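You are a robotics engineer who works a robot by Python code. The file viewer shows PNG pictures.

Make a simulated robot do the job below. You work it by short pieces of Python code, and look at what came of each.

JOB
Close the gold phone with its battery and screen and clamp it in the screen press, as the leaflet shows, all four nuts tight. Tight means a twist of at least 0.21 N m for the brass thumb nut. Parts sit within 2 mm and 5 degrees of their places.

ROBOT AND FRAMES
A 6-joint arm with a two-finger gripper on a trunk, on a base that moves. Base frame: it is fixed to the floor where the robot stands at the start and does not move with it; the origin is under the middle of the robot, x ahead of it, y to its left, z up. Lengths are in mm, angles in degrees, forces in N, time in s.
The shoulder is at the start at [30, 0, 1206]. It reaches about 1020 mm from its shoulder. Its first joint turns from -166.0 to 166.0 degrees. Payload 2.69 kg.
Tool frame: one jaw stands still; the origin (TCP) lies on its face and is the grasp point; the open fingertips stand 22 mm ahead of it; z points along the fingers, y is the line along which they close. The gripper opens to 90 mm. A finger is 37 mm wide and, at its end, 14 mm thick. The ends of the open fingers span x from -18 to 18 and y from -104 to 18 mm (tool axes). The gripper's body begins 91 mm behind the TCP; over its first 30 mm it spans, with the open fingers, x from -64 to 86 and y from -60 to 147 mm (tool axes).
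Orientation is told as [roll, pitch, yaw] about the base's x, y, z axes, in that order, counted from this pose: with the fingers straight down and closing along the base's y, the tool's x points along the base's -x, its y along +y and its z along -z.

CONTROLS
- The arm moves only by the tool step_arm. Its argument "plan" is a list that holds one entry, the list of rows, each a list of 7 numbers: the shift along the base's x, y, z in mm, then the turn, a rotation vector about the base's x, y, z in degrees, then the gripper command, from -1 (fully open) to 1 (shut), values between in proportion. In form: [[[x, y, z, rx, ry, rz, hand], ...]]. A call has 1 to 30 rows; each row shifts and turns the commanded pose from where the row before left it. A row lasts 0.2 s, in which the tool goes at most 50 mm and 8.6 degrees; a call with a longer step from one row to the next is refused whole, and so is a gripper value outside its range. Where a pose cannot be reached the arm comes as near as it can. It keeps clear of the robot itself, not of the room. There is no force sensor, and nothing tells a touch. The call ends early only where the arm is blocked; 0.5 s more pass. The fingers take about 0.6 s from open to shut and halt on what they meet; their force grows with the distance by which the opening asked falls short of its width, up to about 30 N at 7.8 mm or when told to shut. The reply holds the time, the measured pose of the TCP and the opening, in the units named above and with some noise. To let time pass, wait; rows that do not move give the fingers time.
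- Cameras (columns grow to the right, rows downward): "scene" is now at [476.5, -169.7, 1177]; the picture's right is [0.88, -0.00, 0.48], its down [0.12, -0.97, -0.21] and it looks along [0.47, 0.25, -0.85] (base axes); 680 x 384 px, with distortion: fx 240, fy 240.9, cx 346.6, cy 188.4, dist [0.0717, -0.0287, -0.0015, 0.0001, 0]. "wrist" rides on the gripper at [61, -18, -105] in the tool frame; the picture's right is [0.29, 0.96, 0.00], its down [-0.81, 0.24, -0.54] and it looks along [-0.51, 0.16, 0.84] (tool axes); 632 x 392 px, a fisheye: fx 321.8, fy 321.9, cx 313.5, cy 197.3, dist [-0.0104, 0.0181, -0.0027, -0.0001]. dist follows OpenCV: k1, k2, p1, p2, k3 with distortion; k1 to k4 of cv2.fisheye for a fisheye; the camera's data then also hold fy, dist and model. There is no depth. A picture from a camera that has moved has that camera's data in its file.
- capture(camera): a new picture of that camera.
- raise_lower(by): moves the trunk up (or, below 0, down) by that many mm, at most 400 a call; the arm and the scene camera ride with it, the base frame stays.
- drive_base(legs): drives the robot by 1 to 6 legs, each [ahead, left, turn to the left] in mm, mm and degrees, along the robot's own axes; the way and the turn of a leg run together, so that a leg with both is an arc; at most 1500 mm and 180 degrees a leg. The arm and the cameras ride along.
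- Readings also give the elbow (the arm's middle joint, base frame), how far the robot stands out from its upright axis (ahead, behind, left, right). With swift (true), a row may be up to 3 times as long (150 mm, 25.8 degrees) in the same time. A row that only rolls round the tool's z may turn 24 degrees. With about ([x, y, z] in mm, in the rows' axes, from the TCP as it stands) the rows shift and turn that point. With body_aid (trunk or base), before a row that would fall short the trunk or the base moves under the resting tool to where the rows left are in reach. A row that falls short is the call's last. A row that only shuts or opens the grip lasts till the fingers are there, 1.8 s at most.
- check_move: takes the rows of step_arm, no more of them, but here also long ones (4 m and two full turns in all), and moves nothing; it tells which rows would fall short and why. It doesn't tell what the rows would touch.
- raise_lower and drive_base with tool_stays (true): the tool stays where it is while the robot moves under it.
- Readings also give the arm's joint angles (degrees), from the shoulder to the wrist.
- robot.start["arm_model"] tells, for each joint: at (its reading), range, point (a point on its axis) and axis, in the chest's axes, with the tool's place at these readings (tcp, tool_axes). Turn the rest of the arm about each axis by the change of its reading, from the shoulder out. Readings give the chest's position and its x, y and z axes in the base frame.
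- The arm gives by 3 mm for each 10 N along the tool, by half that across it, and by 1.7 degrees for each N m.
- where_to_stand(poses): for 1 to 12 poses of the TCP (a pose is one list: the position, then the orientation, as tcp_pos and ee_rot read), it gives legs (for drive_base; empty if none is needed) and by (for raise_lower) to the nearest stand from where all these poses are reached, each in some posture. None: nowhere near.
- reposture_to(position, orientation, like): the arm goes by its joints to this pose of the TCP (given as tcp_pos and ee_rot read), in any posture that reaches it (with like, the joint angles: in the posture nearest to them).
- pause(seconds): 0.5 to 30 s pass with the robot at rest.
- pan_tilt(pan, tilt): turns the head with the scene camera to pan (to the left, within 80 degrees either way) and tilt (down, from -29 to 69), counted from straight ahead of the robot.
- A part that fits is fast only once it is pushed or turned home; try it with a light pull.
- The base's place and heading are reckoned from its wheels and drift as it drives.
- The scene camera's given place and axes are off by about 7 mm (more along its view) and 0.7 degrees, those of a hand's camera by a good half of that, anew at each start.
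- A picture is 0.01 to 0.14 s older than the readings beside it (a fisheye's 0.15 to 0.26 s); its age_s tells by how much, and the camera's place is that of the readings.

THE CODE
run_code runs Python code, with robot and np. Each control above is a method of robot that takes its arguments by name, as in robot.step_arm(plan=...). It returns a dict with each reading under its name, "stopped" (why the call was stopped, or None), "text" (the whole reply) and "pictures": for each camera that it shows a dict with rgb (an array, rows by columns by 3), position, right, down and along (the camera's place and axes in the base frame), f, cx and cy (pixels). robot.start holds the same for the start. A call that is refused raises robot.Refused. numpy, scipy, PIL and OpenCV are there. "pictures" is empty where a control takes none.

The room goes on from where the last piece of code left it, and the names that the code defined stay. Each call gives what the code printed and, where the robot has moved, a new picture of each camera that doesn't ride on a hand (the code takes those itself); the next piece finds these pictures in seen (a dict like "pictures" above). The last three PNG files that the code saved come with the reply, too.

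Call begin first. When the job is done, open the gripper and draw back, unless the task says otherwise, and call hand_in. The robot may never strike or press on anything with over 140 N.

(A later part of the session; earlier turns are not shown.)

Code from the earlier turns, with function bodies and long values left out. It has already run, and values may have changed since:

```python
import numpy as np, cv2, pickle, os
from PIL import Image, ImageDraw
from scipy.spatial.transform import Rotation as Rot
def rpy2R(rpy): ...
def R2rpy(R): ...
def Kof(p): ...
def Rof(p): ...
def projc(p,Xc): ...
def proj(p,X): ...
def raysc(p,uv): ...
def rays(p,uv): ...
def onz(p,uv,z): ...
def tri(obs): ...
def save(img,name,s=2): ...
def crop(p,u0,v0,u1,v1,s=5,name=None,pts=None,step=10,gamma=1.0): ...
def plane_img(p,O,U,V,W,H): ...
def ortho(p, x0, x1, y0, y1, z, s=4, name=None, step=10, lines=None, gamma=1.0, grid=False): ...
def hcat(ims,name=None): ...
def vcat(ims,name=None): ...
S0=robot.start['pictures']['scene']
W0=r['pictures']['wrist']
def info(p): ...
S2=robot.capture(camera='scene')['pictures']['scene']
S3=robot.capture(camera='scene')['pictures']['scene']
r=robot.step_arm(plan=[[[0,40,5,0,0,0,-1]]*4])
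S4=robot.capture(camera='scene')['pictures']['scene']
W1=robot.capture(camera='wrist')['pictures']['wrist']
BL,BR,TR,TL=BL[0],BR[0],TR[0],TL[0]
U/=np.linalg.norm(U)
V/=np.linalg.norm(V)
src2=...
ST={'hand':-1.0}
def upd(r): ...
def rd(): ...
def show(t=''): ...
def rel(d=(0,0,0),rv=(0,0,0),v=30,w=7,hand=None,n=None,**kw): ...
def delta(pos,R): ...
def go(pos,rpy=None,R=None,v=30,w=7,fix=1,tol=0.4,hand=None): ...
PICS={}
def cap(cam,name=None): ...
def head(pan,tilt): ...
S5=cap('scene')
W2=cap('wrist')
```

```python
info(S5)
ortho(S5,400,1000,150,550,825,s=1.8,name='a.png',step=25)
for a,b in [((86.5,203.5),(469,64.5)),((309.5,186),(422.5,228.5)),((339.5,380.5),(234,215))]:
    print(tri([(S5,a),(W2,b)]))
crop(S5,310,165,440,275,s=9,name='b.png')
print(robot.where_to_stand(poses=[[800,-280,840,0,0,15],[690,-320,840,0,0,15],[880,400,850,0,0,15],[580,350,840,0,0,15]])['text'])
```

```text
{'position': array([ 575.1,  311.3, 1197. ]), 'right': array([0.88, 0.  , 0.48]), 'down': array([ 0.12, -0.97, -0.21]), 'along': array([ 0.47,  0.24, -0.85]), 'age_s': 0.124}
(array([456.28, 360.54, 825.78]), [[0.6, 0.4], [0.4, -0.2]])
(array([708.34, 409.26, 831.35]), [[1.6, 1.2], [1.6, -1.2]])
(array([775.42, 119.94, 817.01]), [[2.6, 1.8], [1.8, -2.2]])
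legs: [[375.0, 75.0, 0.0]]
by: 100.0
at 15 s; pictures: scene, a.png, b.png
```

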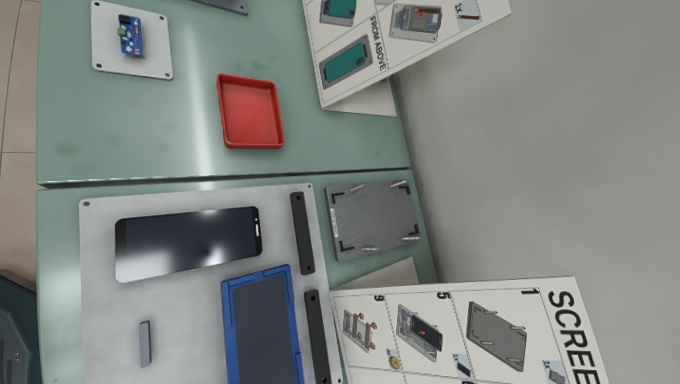

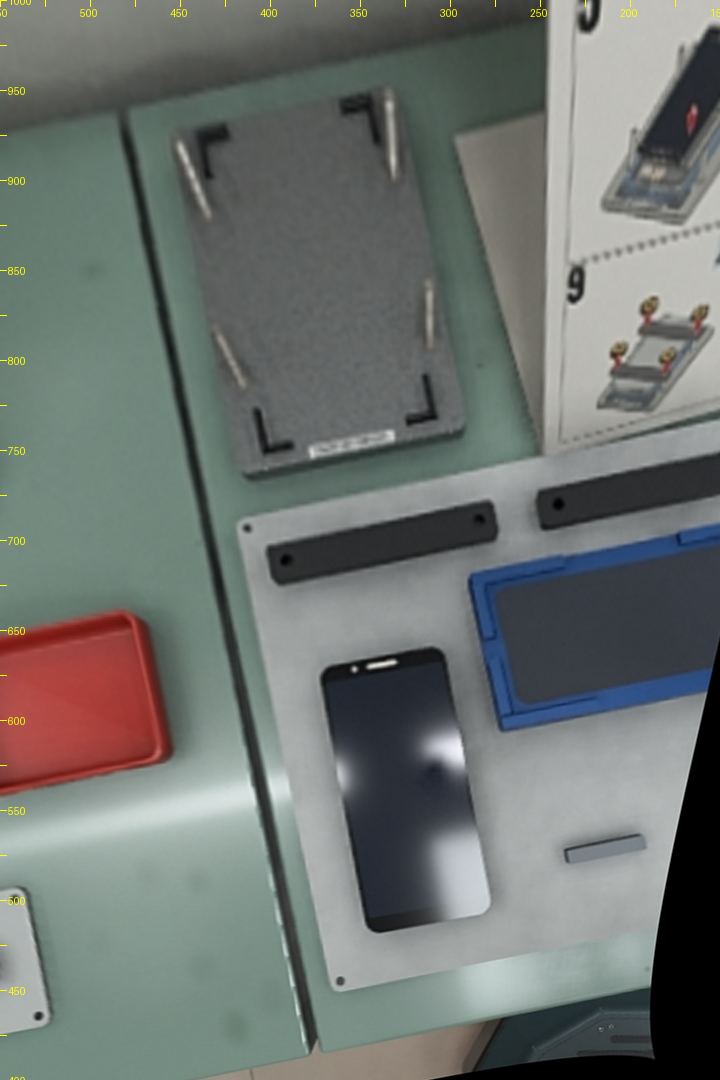

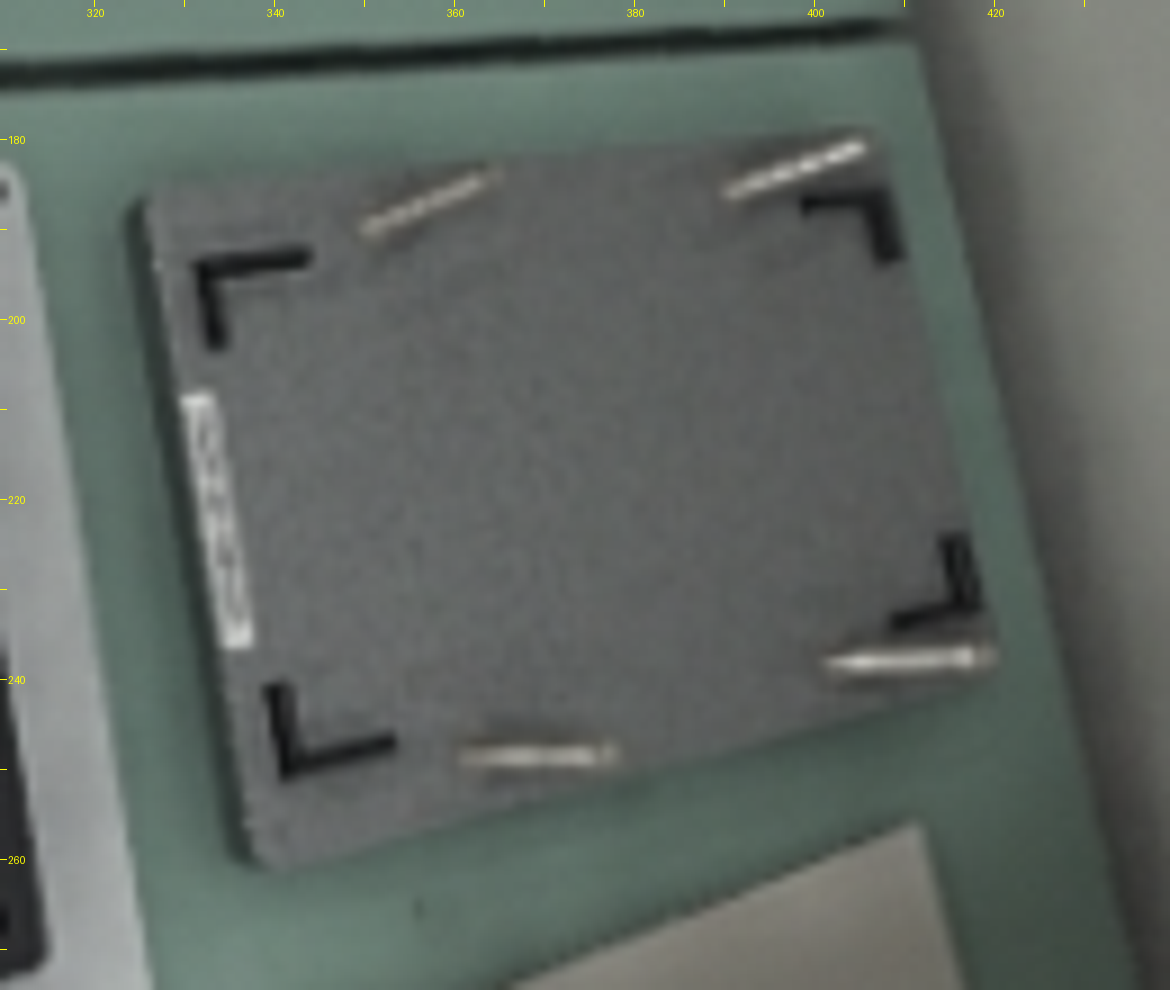

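```python
def intool(p):
    return p['Rt'].T@(p['position']-p['tcp']), p['Rt'].T@Rof(p)
ims=[]
for pan,tilt in [(0,0),(0,20),(0,40),(-30,30),(30,30),(0,60)]:
    r=head(pan,tilt); p=cap('scene'); t,Rc=intool(p); print(pan,tilt,r['head pan, tilt'],t,Rc[:,2],r['stands out'],r['stopped'])
    ims.append(Image.fromarray(p['rgb']))
vcat([hcat(ims[0:2]),hcat(ims[2:4]),hcat(ims[4:6])],'a.png')
head(0,10)
```

```text
0 0 [0.0, -0.1] [  0.61 114.9  -65.2 ] [-0.  0.  1.] [590.0, 270.0, 313.0, 270.0] None
0 20 [0.0, 20.0] [  0.61  79.7  -62.5 ] [-0.   -0.34  0.94] [590.0, 270.0, 291.0, 270.0] None
0 40 [0.0, 40.0] [  0.63  45.9  -72.  ] [-0.   -0.64  0.77] [590.0, 270.0, 284.0, 270.0] None
-30 30 [-30.1, 29.9] [-48.26  62.5  -78.88] [-0.43 -0.5   0.75] [615.0, 270.0, 288.0, 270.0] None
30 30 [30.0, 29.9] [ 49.44  62.4  -78.81] [ 0.43 -0.5   0.75] [590.0, 270.0, 288.0, 270.0] None
0 60 [3.4, 56.6] [  5.15  21.5  -88.59] [ 0.03 -0.84  0.55] [590.0, 270.0, 277.0, 270.0] None
at 25 s; pictures: scene, a.png
```

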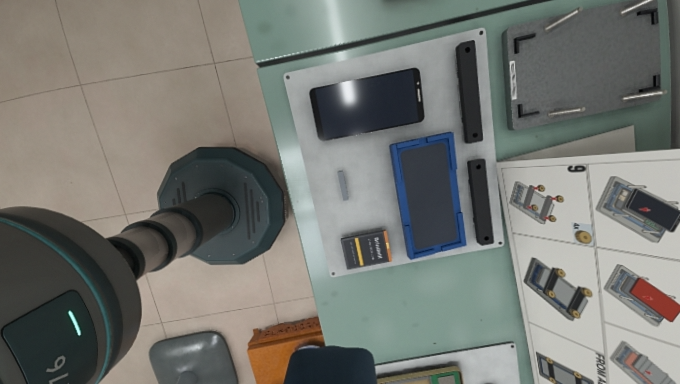

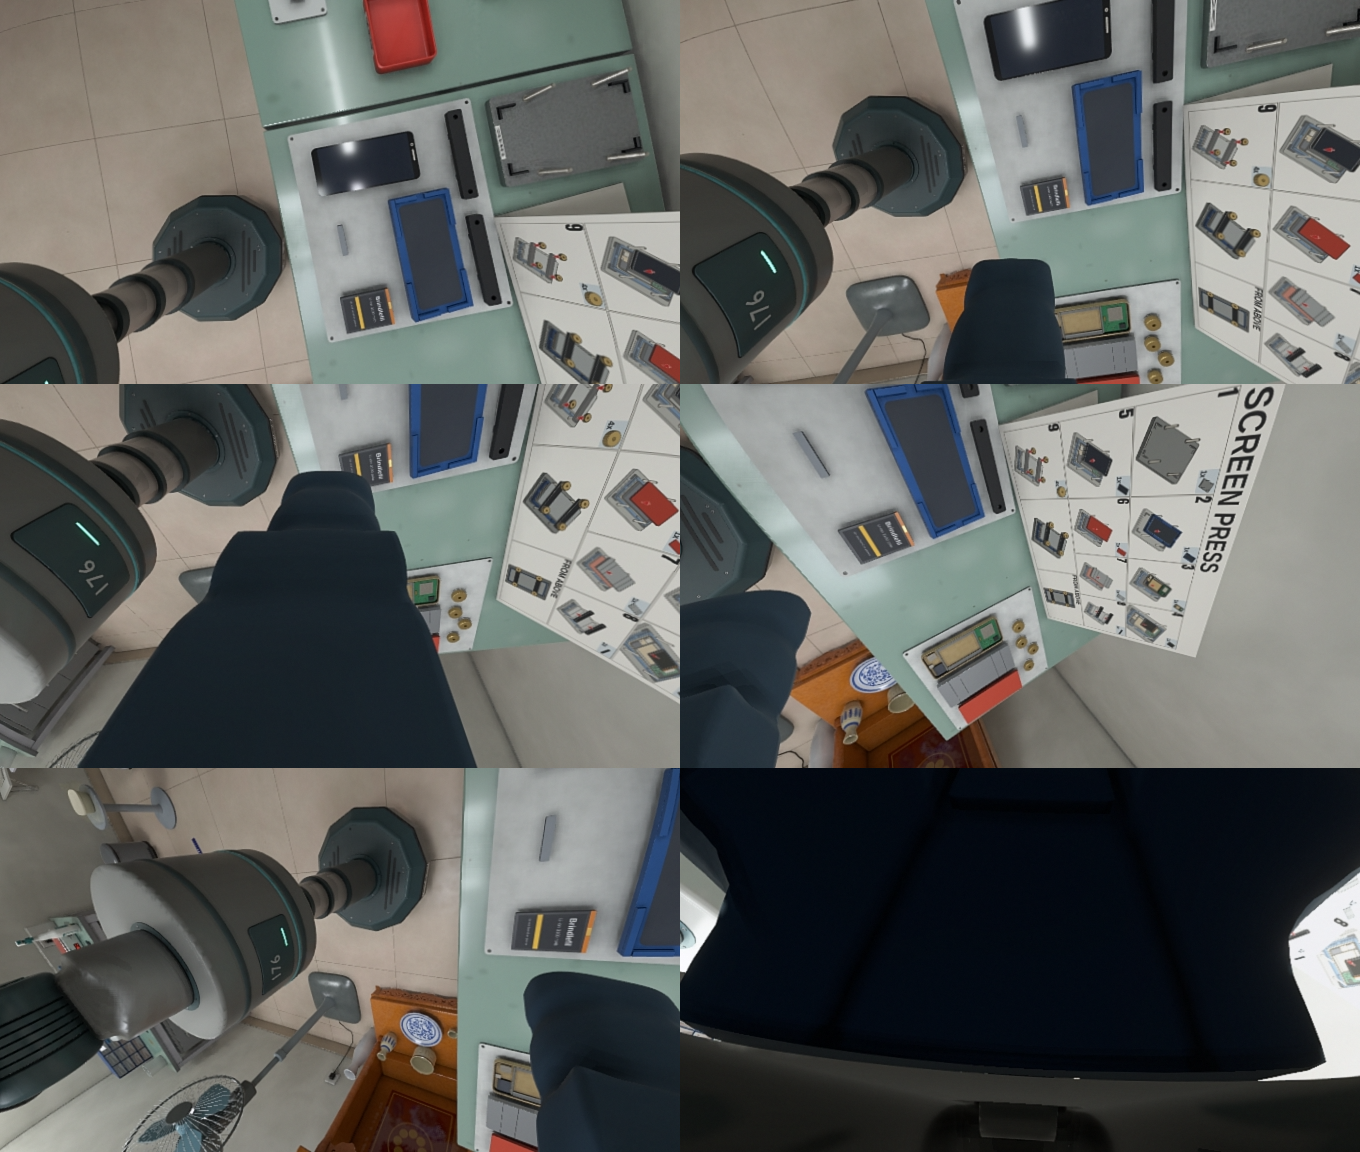

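```python
print(onz(W0,[(273,123),(270,143),(453,145),(483,165)],15))
print('edge',onz(S5,[(37,195),(38,290),(410,170),(440,280)],820))
print('wall base',onz(W0,[(110,180),(195,187)],100), onz(W0,[(110,180),(195,187)],0))
r=go([400,0,1110],[0,0,0],fix=0); show()
head(0,0)
p=cap('scene'); save(p,'a.png')
p=cap('wrist'); save(p,'b.png')
```

```text
[[ 808.6  -357.86   15.  ]
 [ 894.36 -349.41   15.  ]
 [ 670.11  381.34   15.  ]
 [ 705.45  575.07   15.  ]]
edge [[ 414.89  366.91  820.  ]
 [ 433.94  273.16  820.  ]
 [ 940.68  479.15  820.  ]
 [1001.6   250.19  820.  ]]
wall base [[ 1213.3  -1031.76   100.  ]
 [ 1131.17  -610.82   100.  ]] [[ 1289.87 -1095.98     0.  ]
 [ 1200.26  -636.73     0.  ]]
 pos [ 400.3   -2.3 1110.9] rpy [0.3 0.  0. ] w 90.0 q [0.5, 7.3, 0.0, 131.2, 0.4, 41.4, -0.8] t 26.7
at 28 s; pictures: scene, a.png, b.png
```

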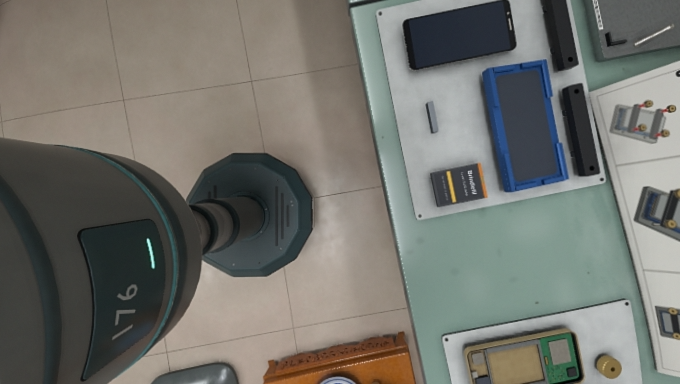

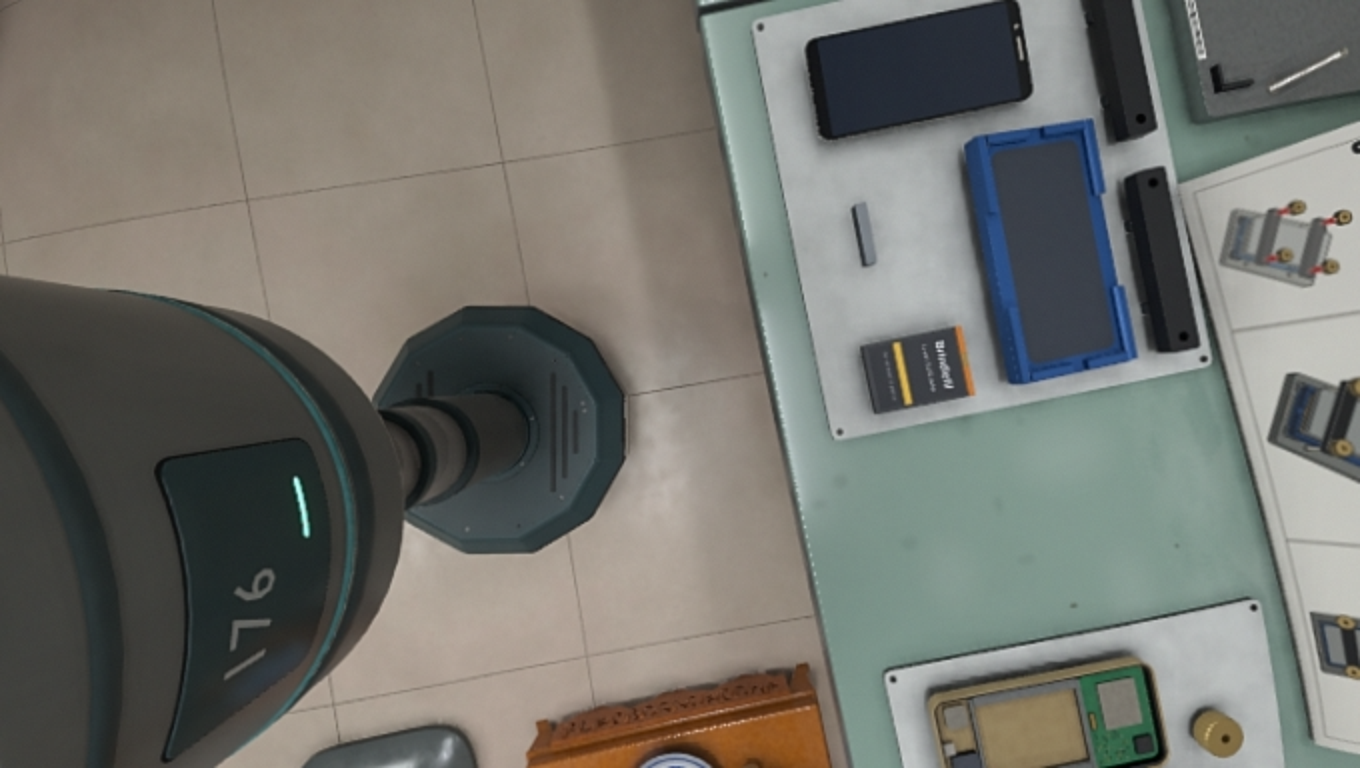

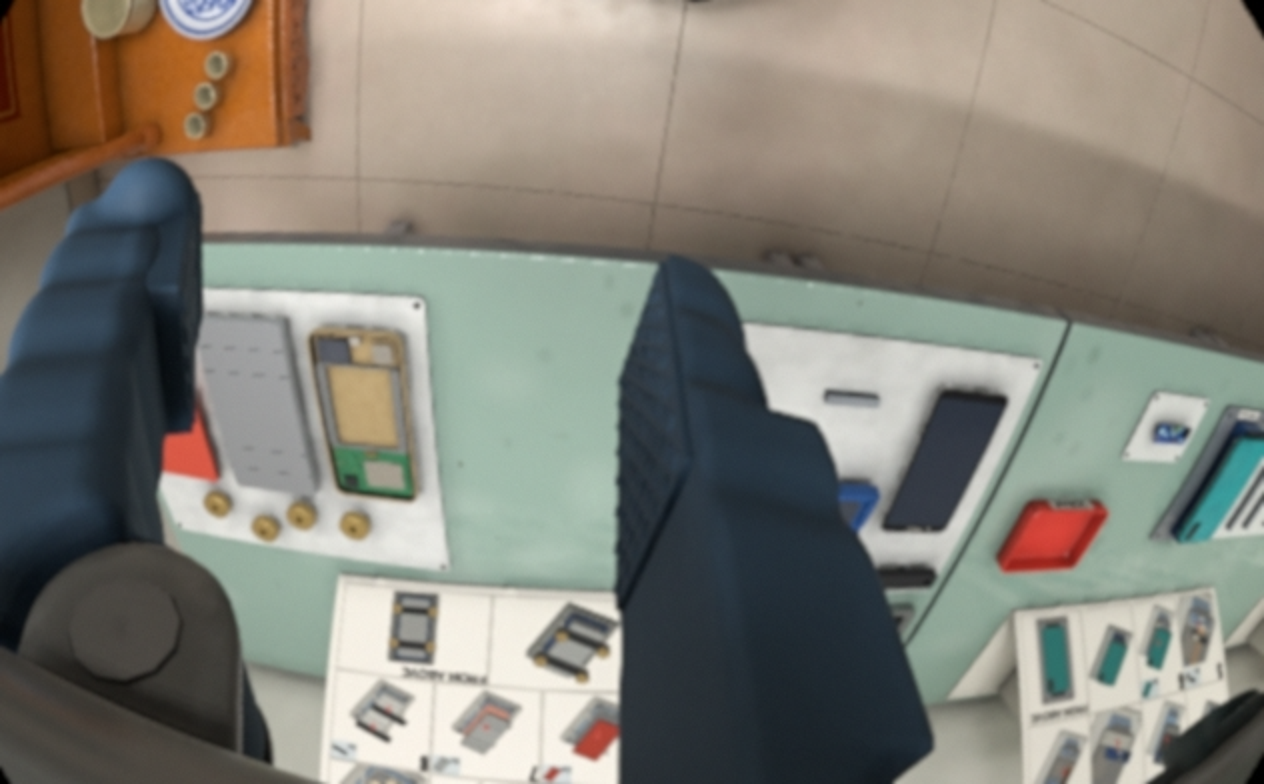

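```python
r=upd(robot.drive_base(legs=[[0,0,11.3],[205,-55,0]]))
print(r['text'])
p=cap('scene'); save(p,'a.png')
def chk(pos,rpy):
    d,rv=delta(pos,rpy2R(rpy))
    return robot.check_move(plan=[[[float(a) for a in list(d)+list(rv)]+[ST['hand']]]])['text']
for pos,rpy in [([787,413,860],[0,0,53]),([800,-280,845],[0,0,11]),([650,-5,840],[0,0,11]),([700,340,840],[0,0,101]),([560,115,840],[0,0,11])]:
    print(pos,chk(pos,rpy))
```

```text
time_s: 30.5
tcp_pos: [607.2, 62.3, 1110.9]
ee_rot: [0.0, 0.2, 11.3]
width: 90.0
joint angles: [0.4, 7.4, 0.0, 131.0, 0.1, 41.6, -0.5]
elbow: [330.3, 10.8, 1603.9]
trunk travel left (down, up): [-275.0, 265.0]
robot x, y, heading: [214.1, -11.3, 10.9]
stands out: [452.0, 270.0, 270.0, 270.0]
chest position: [216.5, -12.5, 1206.3]
chest axes: [[0.9808, 0.195, -0.0024], [-0.195, 0.9808, 0.0001], [0.0023, 0.0004, 1.0]]
head pan, tilt: [0.1, 0.1]
[787, 413, 860] every row is in reach
[800, -280, 845] every row is in reach
[650, -5, 840] every row is in reach
[700, 340, 840] every row is in reach
[560, 115, 840] every row is in reach
at 31 s; pictures: scene, a.png
```

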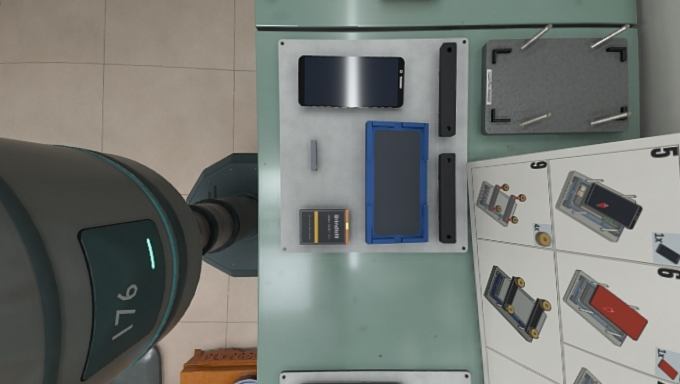

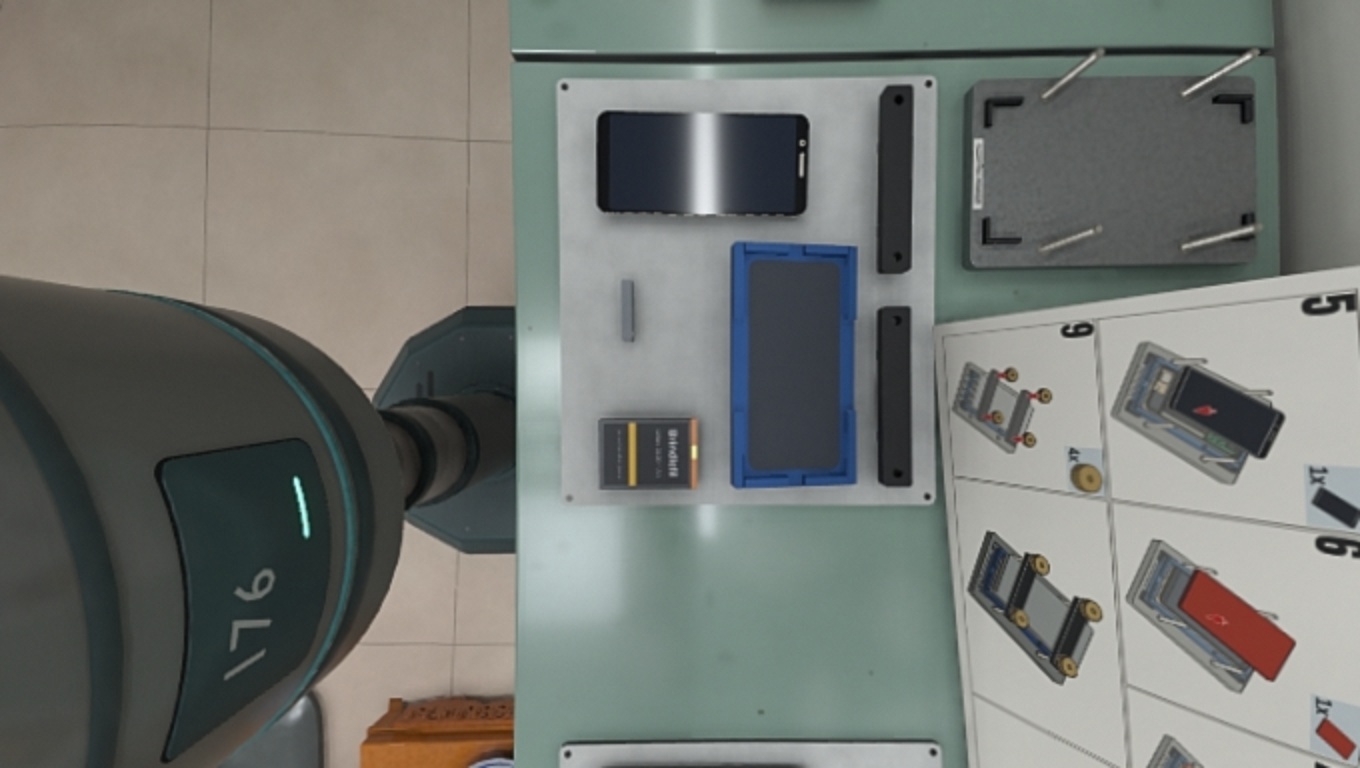

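```python
src2 = r'''
TH=11.3
RB=Rot.from_euler('z',TH,degrees=True).as_matrix()   # bench->world
def upd(r):
    if 'tcp_pos' in r:
        ST['pos']=RB.T@np.array(r['tcp_pos'],float); ST['R']=RB.T@rpy2R(r['ee_rot']); ST['rpy']=R2rpy(ST['R']); ST['w']=r['width']; ST['r']=r; ST['q']=r.get('joint angles')
    if r.get('stopped'): print('STOPPED:',r['stopped'])
    return r
def rows(d,rv,n):
    return [float(a) for a in list(RB@np.asarray(d,float)/n)+list(RB@np.asarray(rv,float)/n)]+[ST['hand']]
def rel(d=(0,0,0),rv=(0,0,0),v=30,w=7,hand=None,n=None,about=None,**kw):
    if hand is not None: ST['hand']=float(hand)
    d=np.asarray(d,float); rv=np.asarray(rv,float)
    if n is None: n=int(max(1,np.ceil(np.linalg.norm(d)/v),np.ceil(np.linalg.norm(rv)/w)))
    row=rows(d,rv,n)
    if about is not None:
        assert n<=30
        kw['about']=[float(a) for a in RB@np.asarray(about,float)]
    k=n
    while k>0:
        m=min(k,30); r=upd(robot.step_arm(plan=[[row]*m],**kw)); k-=m
        if r.get('stopped'): break
    return r
def chk(pos,rpy):
    d,rv=delta(pos,rpy2R(rpy))
    return robot.check_move(plan=[[rows(d,rv,1)]])['text']
def cap(cam,name=None):
    p=dict(robot.capture(camera=cam)['pictures'][cam])
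    for k in ('position','right','down','along'): p[k]=RB.T@np.asarray(p[k],float)
    p['raw']={k:p[k].copy() for k in ('position','right','down','along')}
    p['tcp']=ST['pos'].copy(); p['Rt']=ST['R'].copy(); p['cam']=cam; p['head']=ST['r'].get('head pan, tilt'); p['q']=ST['q']; p['w']=ST['w']
    if 'fixcam' in globals(): fixcam(p)
    if name: PICS[name]=p
    return p
def turn_to(pos,yaw,v=30,w=8,fix=1,tilt=(0,0)):
    # yaw is unwrapped with the help of the last joint
    cur=ST['rpy'][2]; est=ST['q'][6]*-1 - ST['q'][0]
    cur=cur+360*np.round((est-cur)/360)
    dy=yaw-cur
    if abs(dy)>100:
        d=np.asarray(pos,float)-ST['pos']
        rel(d,[0,0,dy],v,w)
    return go(pos,[tilt[0],tilt[1],yaw],v=v,w=w,fix=fix)
'''
open('lib3.py','w').write(src2); exec(src2)
rd(); show()
CAL=[]
def both(tag):
    robot.pause(seconds=0.5); rd()
    a=cap('scene','s'+tag); b=cap('wrist','w'+tag); CAL.extend([a,b])
    print(tag,ST['pos'],ST['rpy'],ST['q'],'| S',intool(a)[0],'W',intool(b)[0],Rot.from_matrix(intool(b)[1]).as_rotvec(degrees=True))
    return a,b
head(0,10)
ims=[]
for i,(pos,yaw) in enumerate([([620,0,1000],0),([620,-200,1000],0),([620,-400,1000],0),([640,-300,960],30)]):
    go(pos,[0,0,yaw]); a,b=both('c%d'%i); ims.append(hcat([Image.fromarray(a['rgb']),Image.fromarray(b['rgb'])]))
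vcat(ims,'a.png')
print(ST['r']['text'])
```

```text
pos [ 607.89  -56.61 1110.5 ] rpy [-0.   0.1 -0. ] w 90.0 q [0.3, 7.4, 0.0, 131.0, 0.1, 41.6, -0.3] t 31.4
c0 [ 620.14    0.6  1001.8 ] [ 0.   0.  -0.1] [-8.2, 22.9, 0.0, 132.7, 0.1, 24.4, 8.1] | S [  0.25  97.1  -60.9 ] W [  60.57  -18.08 -105.6 ] [-27.8  -20.56  71.15]
c1 [ 618.94 -200.87 1000.3 ] [ 0.1  0.1 -0.1] [20.9, 24.9, 0.0, 128.8, 0.1, 26.3, -21.0] | S [ -0.57  97.23 -61.23] W [  60.06  -20.07 -106.43] [-27.77 -20.64  71.18]
c2 [ 619.4  -401.15  998.5 ] [ 0.2  0.2 -0. ] [42.0, 34.4, 0.0, 109.6, -0.1, 36.0, -41.9] | S [ -0.51  98.28 -62.26] W [  59.58  -17.77 -107.76] [-27.64 -20.78  71.05]
c3 [ 640.94 -300.01  959.3 ] [ 0.4  0.  30.1] [31.4, 35.1, 0.0, 117.8, 0.5, 27.2, -61.9] | S [  0.61  96.83 -62.43] W [  61.94  -19.31 -106.64] [-27.76 -20.69  71.23]
time_s: 46.2
tcp_pos: [687.3, -168.6, 959.3]
ee_rot: [0.4, 0.0, 41.4]
width: 90.0
joint angles: [31.4, 35.1, 0.0, 117.8, 0.5, 27.2, -61.9]
elbow: [490.6, -97.8, 1516.8]
joints allow a turn about the tool's z of: [230.0, -110.0]
trunk travel left (down, up): [-275.0, 265.0]
robot x, y, heading: [213.9, -11.3, 10.9]
stands out: [504.0, 270.0, 270.0, 347.0]
chest position: [216.1, -15.2, 1205.3]
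chest axes: [[0.9808, 0.1951, -0.0027], [-0.1951, 0.9808, 0.0014], [0.0029, -0.0008, 1.0]]
head pan, tilt: [0.1, 10.0]
at 46 s; pictures: scene, a.png
```

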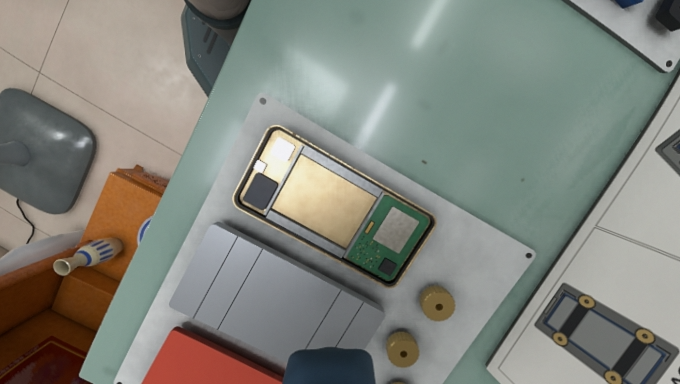

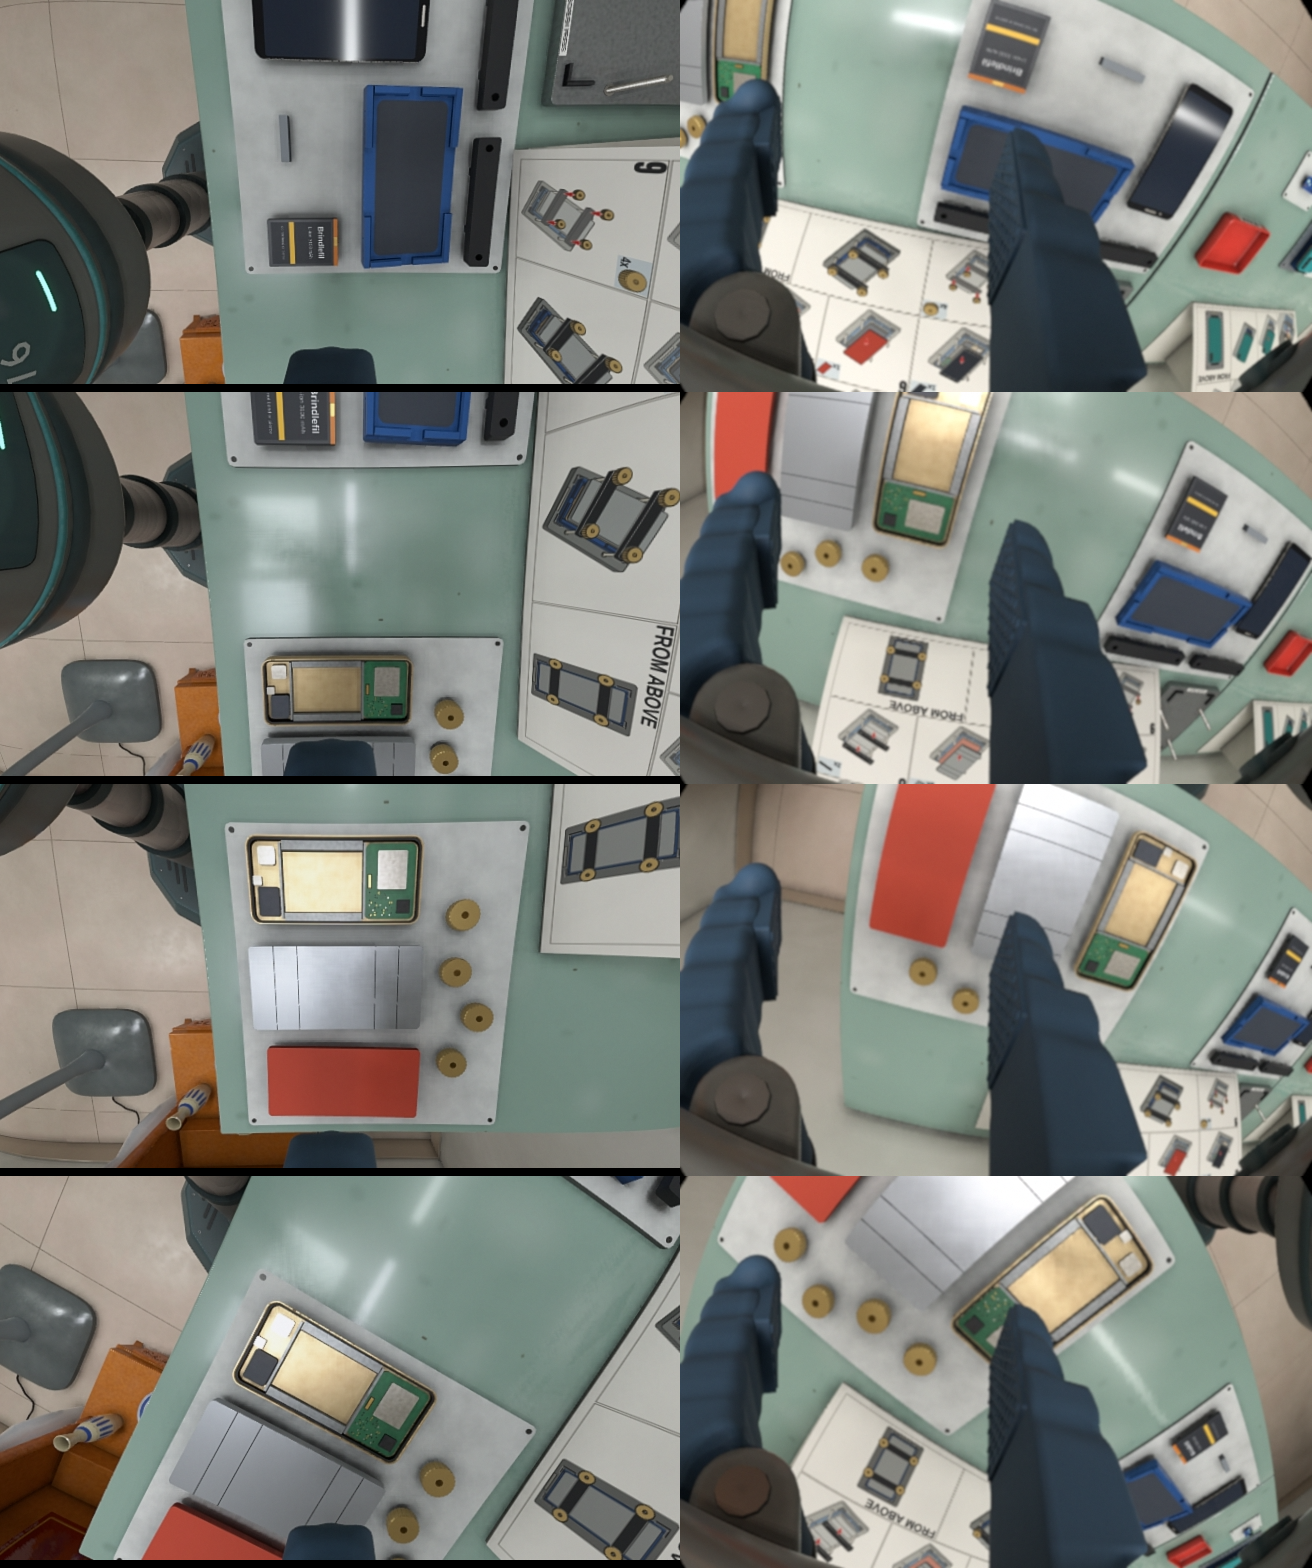

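```python
ims=[]
seq=[([680,-300,980],90,(0,0)),([700,-130,1000],90,(0,0)),([680,50,980],90,(0,0)),([640,100,1000],150,(0,0)),([620,-60,1000],175,(0,0)),([620,-200,980],178,(0,0)),
([640,-200,980],120,(0,0)),([640,-130,980],45,(15,0)),([620,-130,980],0,(-15,10)),([580,-130,990],-45,(0,0)),([560,-250,990],-90,(0,0)),([560,-100,990],-90,(0,0)),([560,50,990],-90,(0,-10)),([620,60,970],-30,(0,0))]
for i,(pos,yaw,tl) in enumerate(seq):
    r=go(pos,[tl[0],tl[1],yaw])
    if r.get('stopped'): break
    a,b=both('c%d'%(i+4)); ims.append(hcat([Image.fromarray(a['rgb']),Image.fromarray(b['rgb'])]).resize((656,196)))
vcat([hcat(ims[i:i+2]) for i in range(0,len(ims),2)],'a.png')
```

```text
c4 [ 679.28 -299.51  981.1 ] [-0.1  0.2 89.9] [28.8, 35.2, 0.0, 112.2, -0.4, 32.2, -118.5] | S [  0.13  97.64 -61.97] W [  61.11  -19.15 -105.75] [-27.8  -20.58  71.05]
c5 [ 699.88 -130.57  998.7 ] [ 0.   0.1 89.9] [9.1, 29.9, 0.0, 118.5, -0.1, 31.3, -98.9] | S [ -0.8   97.28 -63.  ] W [  60.77  -19.71 -107.19] [-27.74 -20.73  71.21]
c6 [681.2   49.48 981.3 ] [ 0.1 -0.1 90. ] [-13.2, 31.0, 0.0, 121.2, 0.2, 27.7, -77.2] | S [  0.89  98.72 -62.03] W [  62.94  -18.2  -105.74] [-27.83 -20.73  71.1 ]
c7 [ 640.65   99.7  1000.1 ] [  0.    0.2 150.1] [-21.1, 26.6, 0.0, 125.1, -0.2, 28.0, -128.8] | S [ -0.14  97.4  -62.  ] W [  61.95  -18.3  -106.58] [-27.89 -20.77  71.19]
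c8 [ 621.09  -57.92 1000.7 ] [  0.8  -0.3 174.1] [0.0, 22.7, 0.0, 133.0, -1.9, 24.6, -172.3] | S [ -0.16  97.92 -62.14] W [  61.75  -17.94 -106.19] [-27.89 -20.67  71.18]
far off [   0.14 -116.01  -15.2 ]
c9 [619.86 -83.99 995.3 ] [  2.3   0.1 174.7] [3.0, 23.4, 0.0, 133.4, -6.0, 23.2, -172.1] | S [ -0.23  98.65 -61.79] W [  61.99  -16.5  -106.24] [-27.83 -20.63  71.35]
c10 [ 641.33 -200.04  978.6 ] [  0.2   0.  120.1] [19.6, 29.2, 0.0, 125.8, -0.2, 24.8, -139.5] | S [ -1.16  97.85 -61.46] W [  59.51  -17.69 -105.86] [-27.8  -20.78  71.3 ]
c11 [ 638.99 -130.64  978.9 ] [15.  -0.3 44.8] [15.1, 32.7, 0.0, 120.3, 11.9, 40.3, -70.1] | S [  0.06  97.47 -61.57] W [  60.78  -19.06 -107.1 ] [-27.85 -20.7   71.04]
c12 [ 620.38 -128.86  982.2 ] [-14.7  10.2   0.1] [1.8, 29.9, 0.0, 126.7, -26.4, 35.8, 19.9] | S [  0.02  97.44 -61.49] W [  62.44  -18.58 -107.57] [-27.82 -20.77  71.14]
c13 [ 578.7  -130.73  990.  ] [ -0.    0.3 -45. ] [12.6, 21.6, 0.0, 138.8, 0.3, 19.7, 32.1] | S [ -0.38  97.35 -61.8 ] W [  58.49  -18.2  -105.5 ] [-27.78 -20.8   71.23]
c14 [ 562.17 -250.72  989.9 ] [ -0.5  -0.1 -90.1] [30.7, 23.8, 0.0, 134.1, -0.8, 22.2, 60.1] | S [  1.04  96.63 -62.15] W [  61.48  -18.91 -107.85] [-28.02 -20.71  71.27]
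c15 [559.77 -98.39 993.7 ] [  0.2   0.3 -89.9] [7.7, 19.3, 0.0, 143.0, 1.1, 17.4, 81.1] | S [  0.68  97.6  -60.56] W [  61.74  -17.8  -104.04] [-27.89 -20.68  71.29]
c16 [560.9   49.15 991.2 ] [  0.  -10.  -89.9] [-24.0, 22.4, 0.0, 138.2, -22.1, 24.8, 134.4] | S [ -0.68  98.09 -60.91] W [  59.71  -18.94 -105.17] [-27.86 -20.56  71.18]
c17 [620.23  59.73 968.7 ] [  0.    0.  -30.2] [-16.9, 28.3, 0.0, 130.8, -0.4, 20.8, 47.3] | S [  0.7   98.06 -62.2 ] W [  62.06  -18.18 -106.8 ] [-27.74 -20.78  71.15]
at 94 s; pictures: scene, a.png
```

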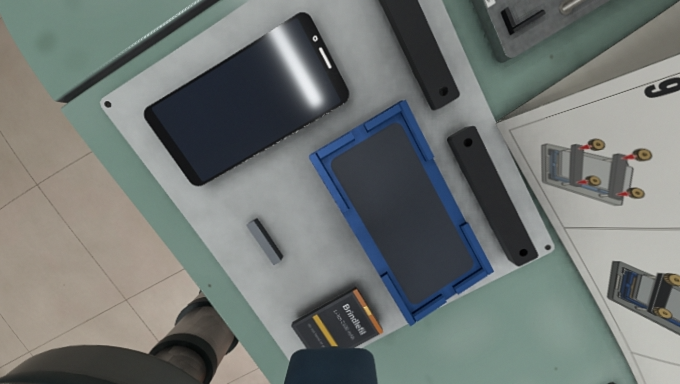

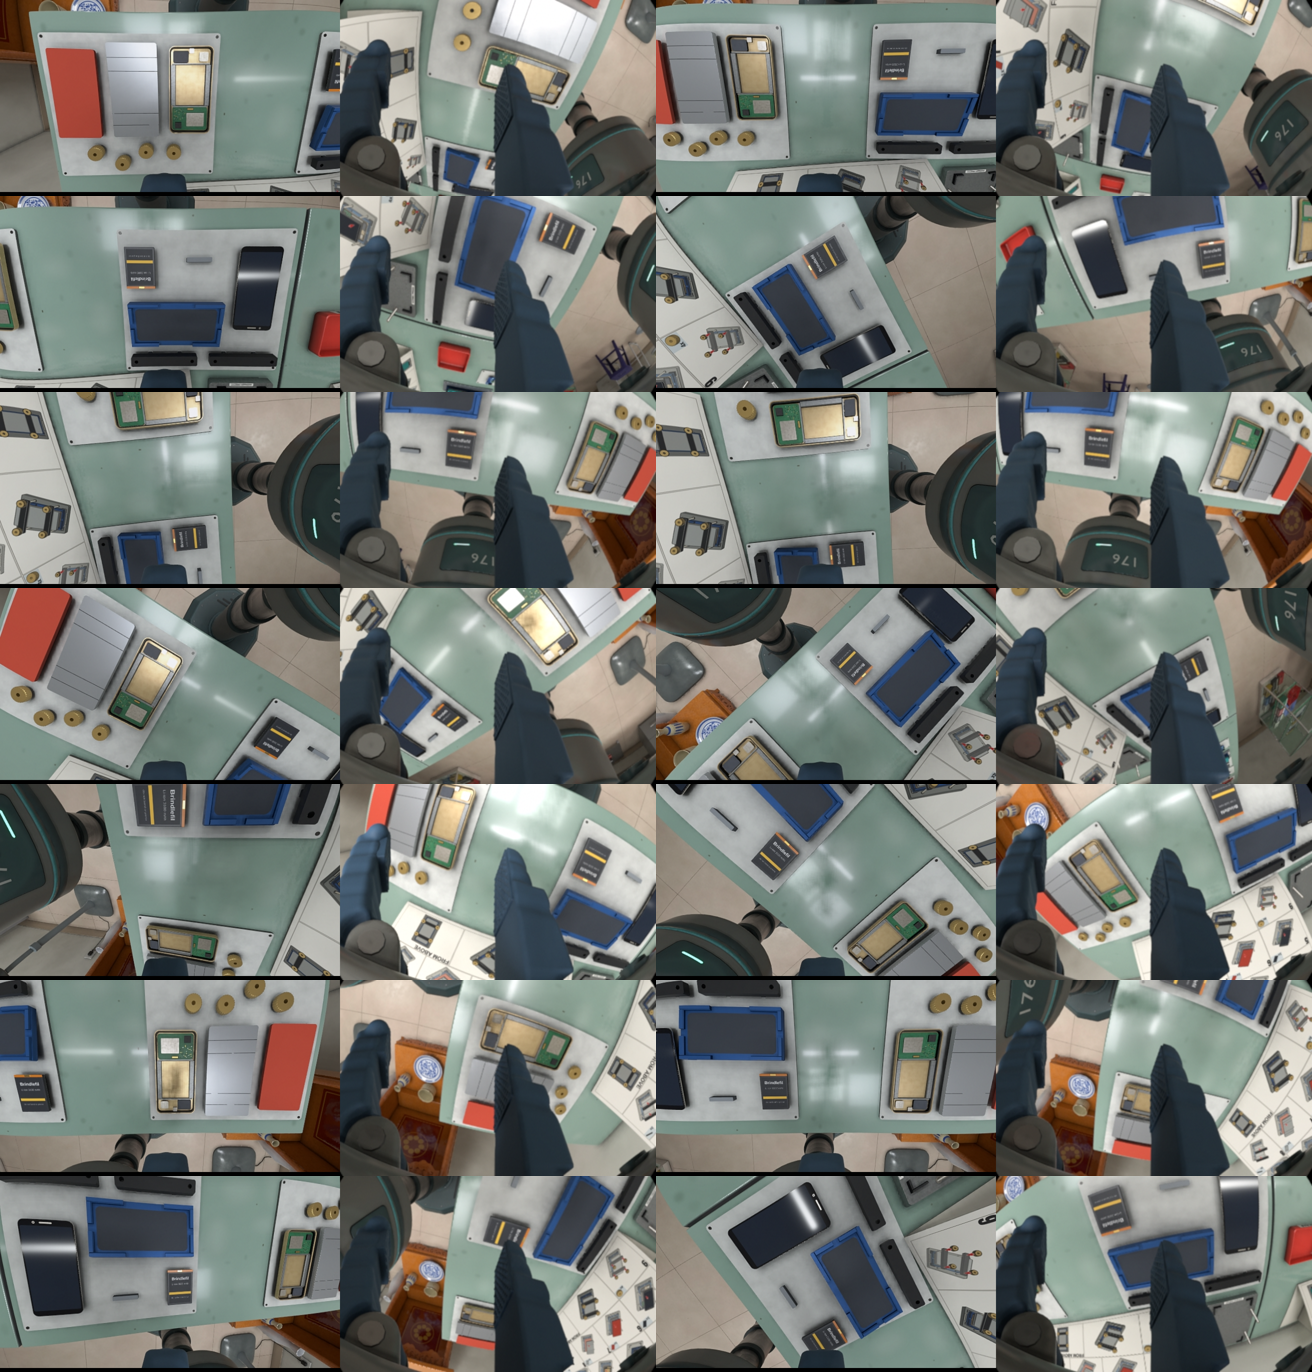

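```python
from scipy.optimize import least_squares
from scipy import ndimage as ndi
LM={}
p=PICS['sc1']; LM['L_nr'],LM['L_fr']=onz(p,[(234,66),(520,65)],820)
p=PICS['sc2']; LM['R_nl'],LM['R_fl'],LM['R_nr'],LM['R_fr']=onz(p,[(232,44),(522,43),(254,335),(490,336)],820)
for i,x in enumerate(onz(p,[(464,131),(457,188),(478,234),(453,280)],838)): LM['nut%d'%i]=x
LM['L_nl']=onz(PICS['sc17'],[(107.5,104)],820)[0]
LM['L_fl']=LM['L_nl']+LM['L_fr']-LM['L_nr']
for k in LM: print(k,LM[k])
def blob(p,X,rad=2.2,win=9,thr=12):
    uv=proj(p,X)[0]; H,W=p['rgb'].shape[:2]
    if (X-p['position'])@p['along']<20: return None
    if not(6<uv[0]<W-7 and 6<uv[1]<H-7): return None
    g=p['rgb'].astype(float)[...,:2].mean(2)
    s=max(1.0,rad*p['f']/np.linalg.norm(X-p['position'])/1.414)
    if p['cam']=='wrist': s=np.hypot(s,1.0)
    key=('log',round(s,1))
    L=ndi.gaussian_laplace(g,s)*s*s
    u0,v0=int(round(uv[0])),int(round(uv[1]))
    a0,a1,b0,b1=max(2,v0-win),min(H-2,v0+win+1),max(2,u0-win),min(W-2,u0+win+1)
    # blobness: smaller eigenvalue of the Hessian
    sub=(slice(a0-1,a1+1),slice(b0-1,b1+1))
    hxx=ndi.gaussian_filter(g,s,order=(0,2))[sub]; hyy=ndi.gaussian_filter(g,s,order=(2,0))[sub]; hxy=ndi.gaussian_filter(g,s,order=(1,1))[sub]
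    lam=((hxx+hyy)/2-np.sqrt(((hxx-hyy)/2)**2+hxy**2))*s*s
    i,j=np.unravel_index(np.argmax(lam[1:-1,1:-1]),lam[1:-1,1:-1].shape)
    if lam[i+1,j+1]<thr/2: return None
    i+=a0; j+=b0
    if g[max(0,i-6):i+7,max(0,j-6):j+7].mean()<70: return None
    s2=L[i-1:i+2,j-1:j+2]; ii,jj=np.unravel_index(np.argmax(s2),s2.shape); i+=ii-1; j+=jj-1
    if not(1<=i<H-1 and 1<=j<W-1): return None
    du=(L[i,j-1]-L[i,j+1])/(2*(L[i,j-1]-2*L[i,j]+L[i,j+1])); dv=(L[i-1,j]-L[i+1,j])/(2*(L[i-1,j]-2*L[i,j]+L[i+1,j]))
    if abs(du)>1 or abs(dv)>1: return None
    return np.array([j+du,i+dv])
OBS=[]
for n,p in enumerate(CAL):
    for k,X in LM.items():
        uv=blob(p,X,win=12)
        if uv is not None: OBS.append((n,k,uv))
print(len(OBS))
keys=list(LM)
def camfrom(p,par,mode):
    q=dict(p); q.update(p['raw'])
    Rc=Rof(q); t=q['position']
    if mode=='tcp':
        tt,RR=NOM[p['cam']]; t=p['tcp']+p['Rt']@tt; Rc=p['Rt']@RR
    q['position']=t+Rc@par[:3]; R2=Rc@Rot.from_rotvec(par[3:6],degrees=True).as_matrix()
    q['right'],q['down'],q['along']=R2.T
    return q
NOM={}
for c in('scene','wrist'):
    T=[intool(p) for p in CAL if p['cam']==c]
    NOM[c]=(np.mean([t[0] for t in T],0),Rot.from_matrix([t[1] for t in T]).mean().as_matrix())
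    print(c,NOM[c][0],np.std([t[0] for t in T],0))
def ba(mode,obs):
    def res(x):
        cams=[camfrom(p,x[:6] if p['cam']=='scene' else x[6:12],mode) for p in CAL]
        P=x[12:].reshape(-1,3)
        return np.concatenate([proj(cams[n],P[keys.index(k)])[0]-uv for n,k,uv in obs])
    x0=np.concatenate([np.zeros(12)]+[LM[k] for k in keys])
    s=least_squares(res,x0,loss='soft_l1',f_scale=1.0)
    e=np.linalg.norm(res(s.x).reshape(-1,2),axis=1)
    print(mode,'median',np.median(e),'p80',np.percentile(e,80)); print(s.x[:6],s.x[6:12]); 
    return s.x,e
for mode in('raw','tcp'):
    x,e=ba(mode,OBS)
    print(x[12:].reshape(-1,3))
```

```text
L_nr [515.86 -32.58 820.  ]
L_fr [775.96 -33.35 820.  ]
R_nl [ 515.94 -214.33  820.  ]
R_fl [ 774.4  -215.03  820.  ]
R_nr [ 516.13 -510.33  820.  ]
R_fr [ 776.34 -509.18  820.  ]
nut0 [ 723.28 -290.57  838.  ]
nut1 [ 721.59 -341.72  838.  ]
nut2 [ 744.43 -386.11  838.  ]
nut3 [ 724.23 -433.69  838.  ]
L_nl [517.72 268.66 820.  ]
L_fl [777.82 267.89 820.  ]
158
scene [ -0.01  97.64 -61.77] [0.6  0.56 0.59]
wrist [  61.05  -18.47 -106.33] [1.16 0.82 0.95]
raw median 0.7987556963879361 p80 1.6407478255999968
[ 6.34  1.9  -4.72 -0.15  0.55  0.26] [-0.67  1.94  3.61  0.02 -0.06  0.03]
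[[ 524.04  -34.02  823.15]
 [ 786.27  -33.32  823.63]
 [ 524.11 -216.04  823.42]
 [ 786.72 -216.55  823.02]
 [ 524.91 -510.68  826.28]
 [ 786.94 -514.1   822.87]
 [ 734.75 -291.4   838.78]
 [ 732.52 -345.16  838.44]
 [ 756.81 -390.8   838.74]
 [ 734.12 -439.06  839.14]
 [ 525.51  263.74  824.38]
 [ 765.7   259.17  830.14]]
tcp median 0.9307255225589444 p80 1.6738983396026819
[ 6.41  2.32 -4.6  -0.03  0.5   0.3 ] [-0.87  0.54  3.19 -0.2  -0.04  0.16]
[[ 523.98  -33.29  823.27]
 [ 786.11  -33.38  823.45]
 [ 523.54 -215.73  823.17]
 [ 786.23 -216.36  822.89]
 [ 524.73 -511.06  825.52]
 [ 786.42 -514.13  821.48]
 [ 734.23 -291.08  838.62]
 [ 732.11 -344.86  837.72]
 [ 756.55 -390.7   837.5 ]
 [ 734.08 -439.5   837.72]
 [ 526.27  263.21  825.62]
 [ 766.5   257.43  832.1 ]]
at 94 s; pictures: none, as the robot has not moved
```

```python
x,e=ba('raw',OBS)
for i,k in enumerate(keys): LM[k]=x[12+3*i:15+3*i].copy()
LM['L_fl']=LM['L_nl']+LM['L_fr']-LM['L_nr']; LM['R_nr']=LM['R_nl']+LM['R_fr']-LM['R_fl']
PAR={'scene':x[:6],'wrist':x[6:12]}
OBS=[]
for n,p in enumerate(CAL):
    q=camfrom(p,PAR[p['cam']],'raw')
    for k,X in LM.items():
        uv=blob(q,X,win=4)
        if uv is not None and np.linalg.norm(uv-proj(q,X)[0])<4: OBS.append((n,k,uv))
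print(len(OBS))
# rigid rig: per pose offset of the tool, with a weak prior
NP=len(CAL)//2
def rigcam(p,par,dp):
    q=dict(p); tt,RR=NOM[p['cam']]
    Rt=Rot.from_rotvec(dp[3:],degrees=True).as_matrix()@p['Rt']; t=p['tcp']+dp[:3]+Rt@tt; Rc=Rt@RR
    q['position']=t+Rc@par[:3]; q['right'],q['down'],q['along']=(Rc@Rot.from_rotvec(par[3:6],degrees=True).as_matrix()).T
    return q
byn={n:[(keys.index(k),uv) for m,k,uv in OBS if m==n] for n in range(len(CAL))}
def res(x):
    P=x[12:48].reshape(-1,3); D=x[48:].reshape(-1,6); out=[]
    for n,p in enumerate(CAL):
        if not byn[n]: continue
        q=rigcam(p,x[:6] if p['cam']=='scene' else x[6:12],D[n//2])
        out.append(((proj(q,P[[i for i,_ in byn[n]]])-np.array([u for _,u in byn[n]]))/0.25).ravel())
    out.append((D/np.array([1,1,1,.15,.15,.15])).ravel())
    return np.concatenate(out)
x0=np.concatenate([x[:12]]+[LM[k] for k in keys]+[np.zeros(6*NP)])
s=least_squares(res,x0,loss='soft_l1',f_scale=2.0,max_nfev=30)
X=s.x; e=np.linalg.norm(res(X)[:2*len(OBS)].reshape(-1,2),axis=1)*.25
print('median',np.median(e),np.percentile(e,90)); print(X[:6],X[6:12]); print(X[12:48].reshape(-1,3))
D=X[48:].reshape(-1,6)
for i in range(NP):
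    a,b=CAL[2*i],CAL[2*i+1]
    ds=a['raw']['position']-(a['tcp']+a['Rt']@NOM['scene'][0]); dw=b['raw']['position']-(b['tcp']+b['Rt']@NOM['wrist'][0])
    print(i,len(byn[2*i]),len(byn[2*i+1]),D[i],ds,dw)
```

```text
raw median 0.7987556963879361 p80 1.6407478255999968
[ 6.34  1.9  -4.72 -0.15  0.55  0.26] [-0.67  1.94  3.61  0.02 -0.06  0.03]
176
median 0.34357872204845014 0.9004234631671237
[ 6.43  2.44 -5.01 -0.04  0.57  0.31] [-0.76 -0.03  3.21 -0.3  -0.05  0.05]
[[ 523.88  -33.72  822.86]
 [ 786.74  -33.87  823.58]
 [ 523.69 -216.03  823.07]
 [ 786.63 -216.25  822.9 ]
 [ 522.79 -516.44  820.95]
 [ 786.14 -513.76  822.88]
 [ 734.87 -291.44  838.11]
 [ 732.11 -345.15  838.14]
 [ 756.25 -390.39  838.52]
 [ 733.91 -439.87  838.35]
 [ 524.65  264.5   823.44]
 [ 786.75  262.69  825.75]]
0 2 4 [-0.51  0.17 -0.64  0.02  0.06 -0.  ] [-0.26 -0.54 -0.87] [ 0.48  0.38 -0.73]
1 6 5 [ 0.41 -0.09 -0.75 -0.08  0.01  0.01] [ 0.55 -0.42 -0.54] [ 0.98 -1.61  0.09]
2 8 5 [-0.13  0.4  -0.05 -0.03 -0.13  0.06] [0.5  0.63 0.49] [1.47 0.69 1.42]
3 4 8 [-0.4  -0.89  0.47 -0.09 -0.05 -0.03] [-0.13 -1.02  0.65] [-0.35 -1.18  0.3 ]
4 10 5 [ 0.46 -0.53 -0.22  0.04  0.15  0.08] [ 0.   -0.14  0.2 ] [ 0.68 -0.07 -0.58]
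5 8 3 [ 0.66  0.79  0.9   0.09 -0.    0.03] [0.37 0.79 1.23] [1.24 0.28 0.86]
6 6 2 [-0.46 -0.85  0.73  0.17  0.1   0.17] [-1.07 -0.9   0.26] [-0.26 -1.89 -0.59]
7 4 3 [ 0.69  0.64  0.1   0.05  0.23 -0.03] [0.01 0.27 0.23] [ 0.7  -0.6   0.25]
8 4 5 [-1.   -0.13  0.66 -0.07 -0.18 -0.04] [-0.18 -0.26  0.37] [ 0.64 -0.6  -0.14]
9 5 7 [-0.54 -1.04  0.4  -0.07 -0.12 -0.16] [-0.31 -0.98  0.06] [ 0.76 -2.04 -0.01]
10 7 2 [ 0.06  0.53 -0.25  0.11  0.08  0.02] [-0.75  0.88 -0.31] [-1.45  0.94 -0.47]
11 3 2 [-0.33 -0.01 -0.31  0.02 -0.25  0.11] [ 0.03 -0.14 -0.24] [ 0.73 -0.36  0.59]
12 5 5 [ 0.54  0.18 -0.87 -0.21  0.15 -0.  ] [-0.07 -0.26 -0.22] [-1.15  0.2   1.45]
13 7 6 [ 0.55 -0.63  0.41  0.05  0.15 -0.12] [ 0.05 -0.46  0.03] [ 1.99 -1.62 -0.85]
14 7 6 [-0.29  0.71  0.56  0.05 -0.03 -0.07] [-1.    1.06  0.38] [-0.43  0.43  1.52]
15 4 3 [ 0.24  0.97 -0.58 -0.05 -0.07 -0.1 ] [-0.03  0.7  -1.21] [ 0.67  0.71 -2.29]
16 6 3 [-0.13 -0.65 -0.98  0.12 -0.26  0.04] [ 0.45 -0.81 -0.74] [-0.47 -1.52 -0.92]
17 2 4 [ 0.14  0.36  0.34 -0.1   0.17  0.02] [-0.41  0.72  0.43] [-0.73  0.75  0.47]
at 94 s; pictures: none, as the robot has not moved
```

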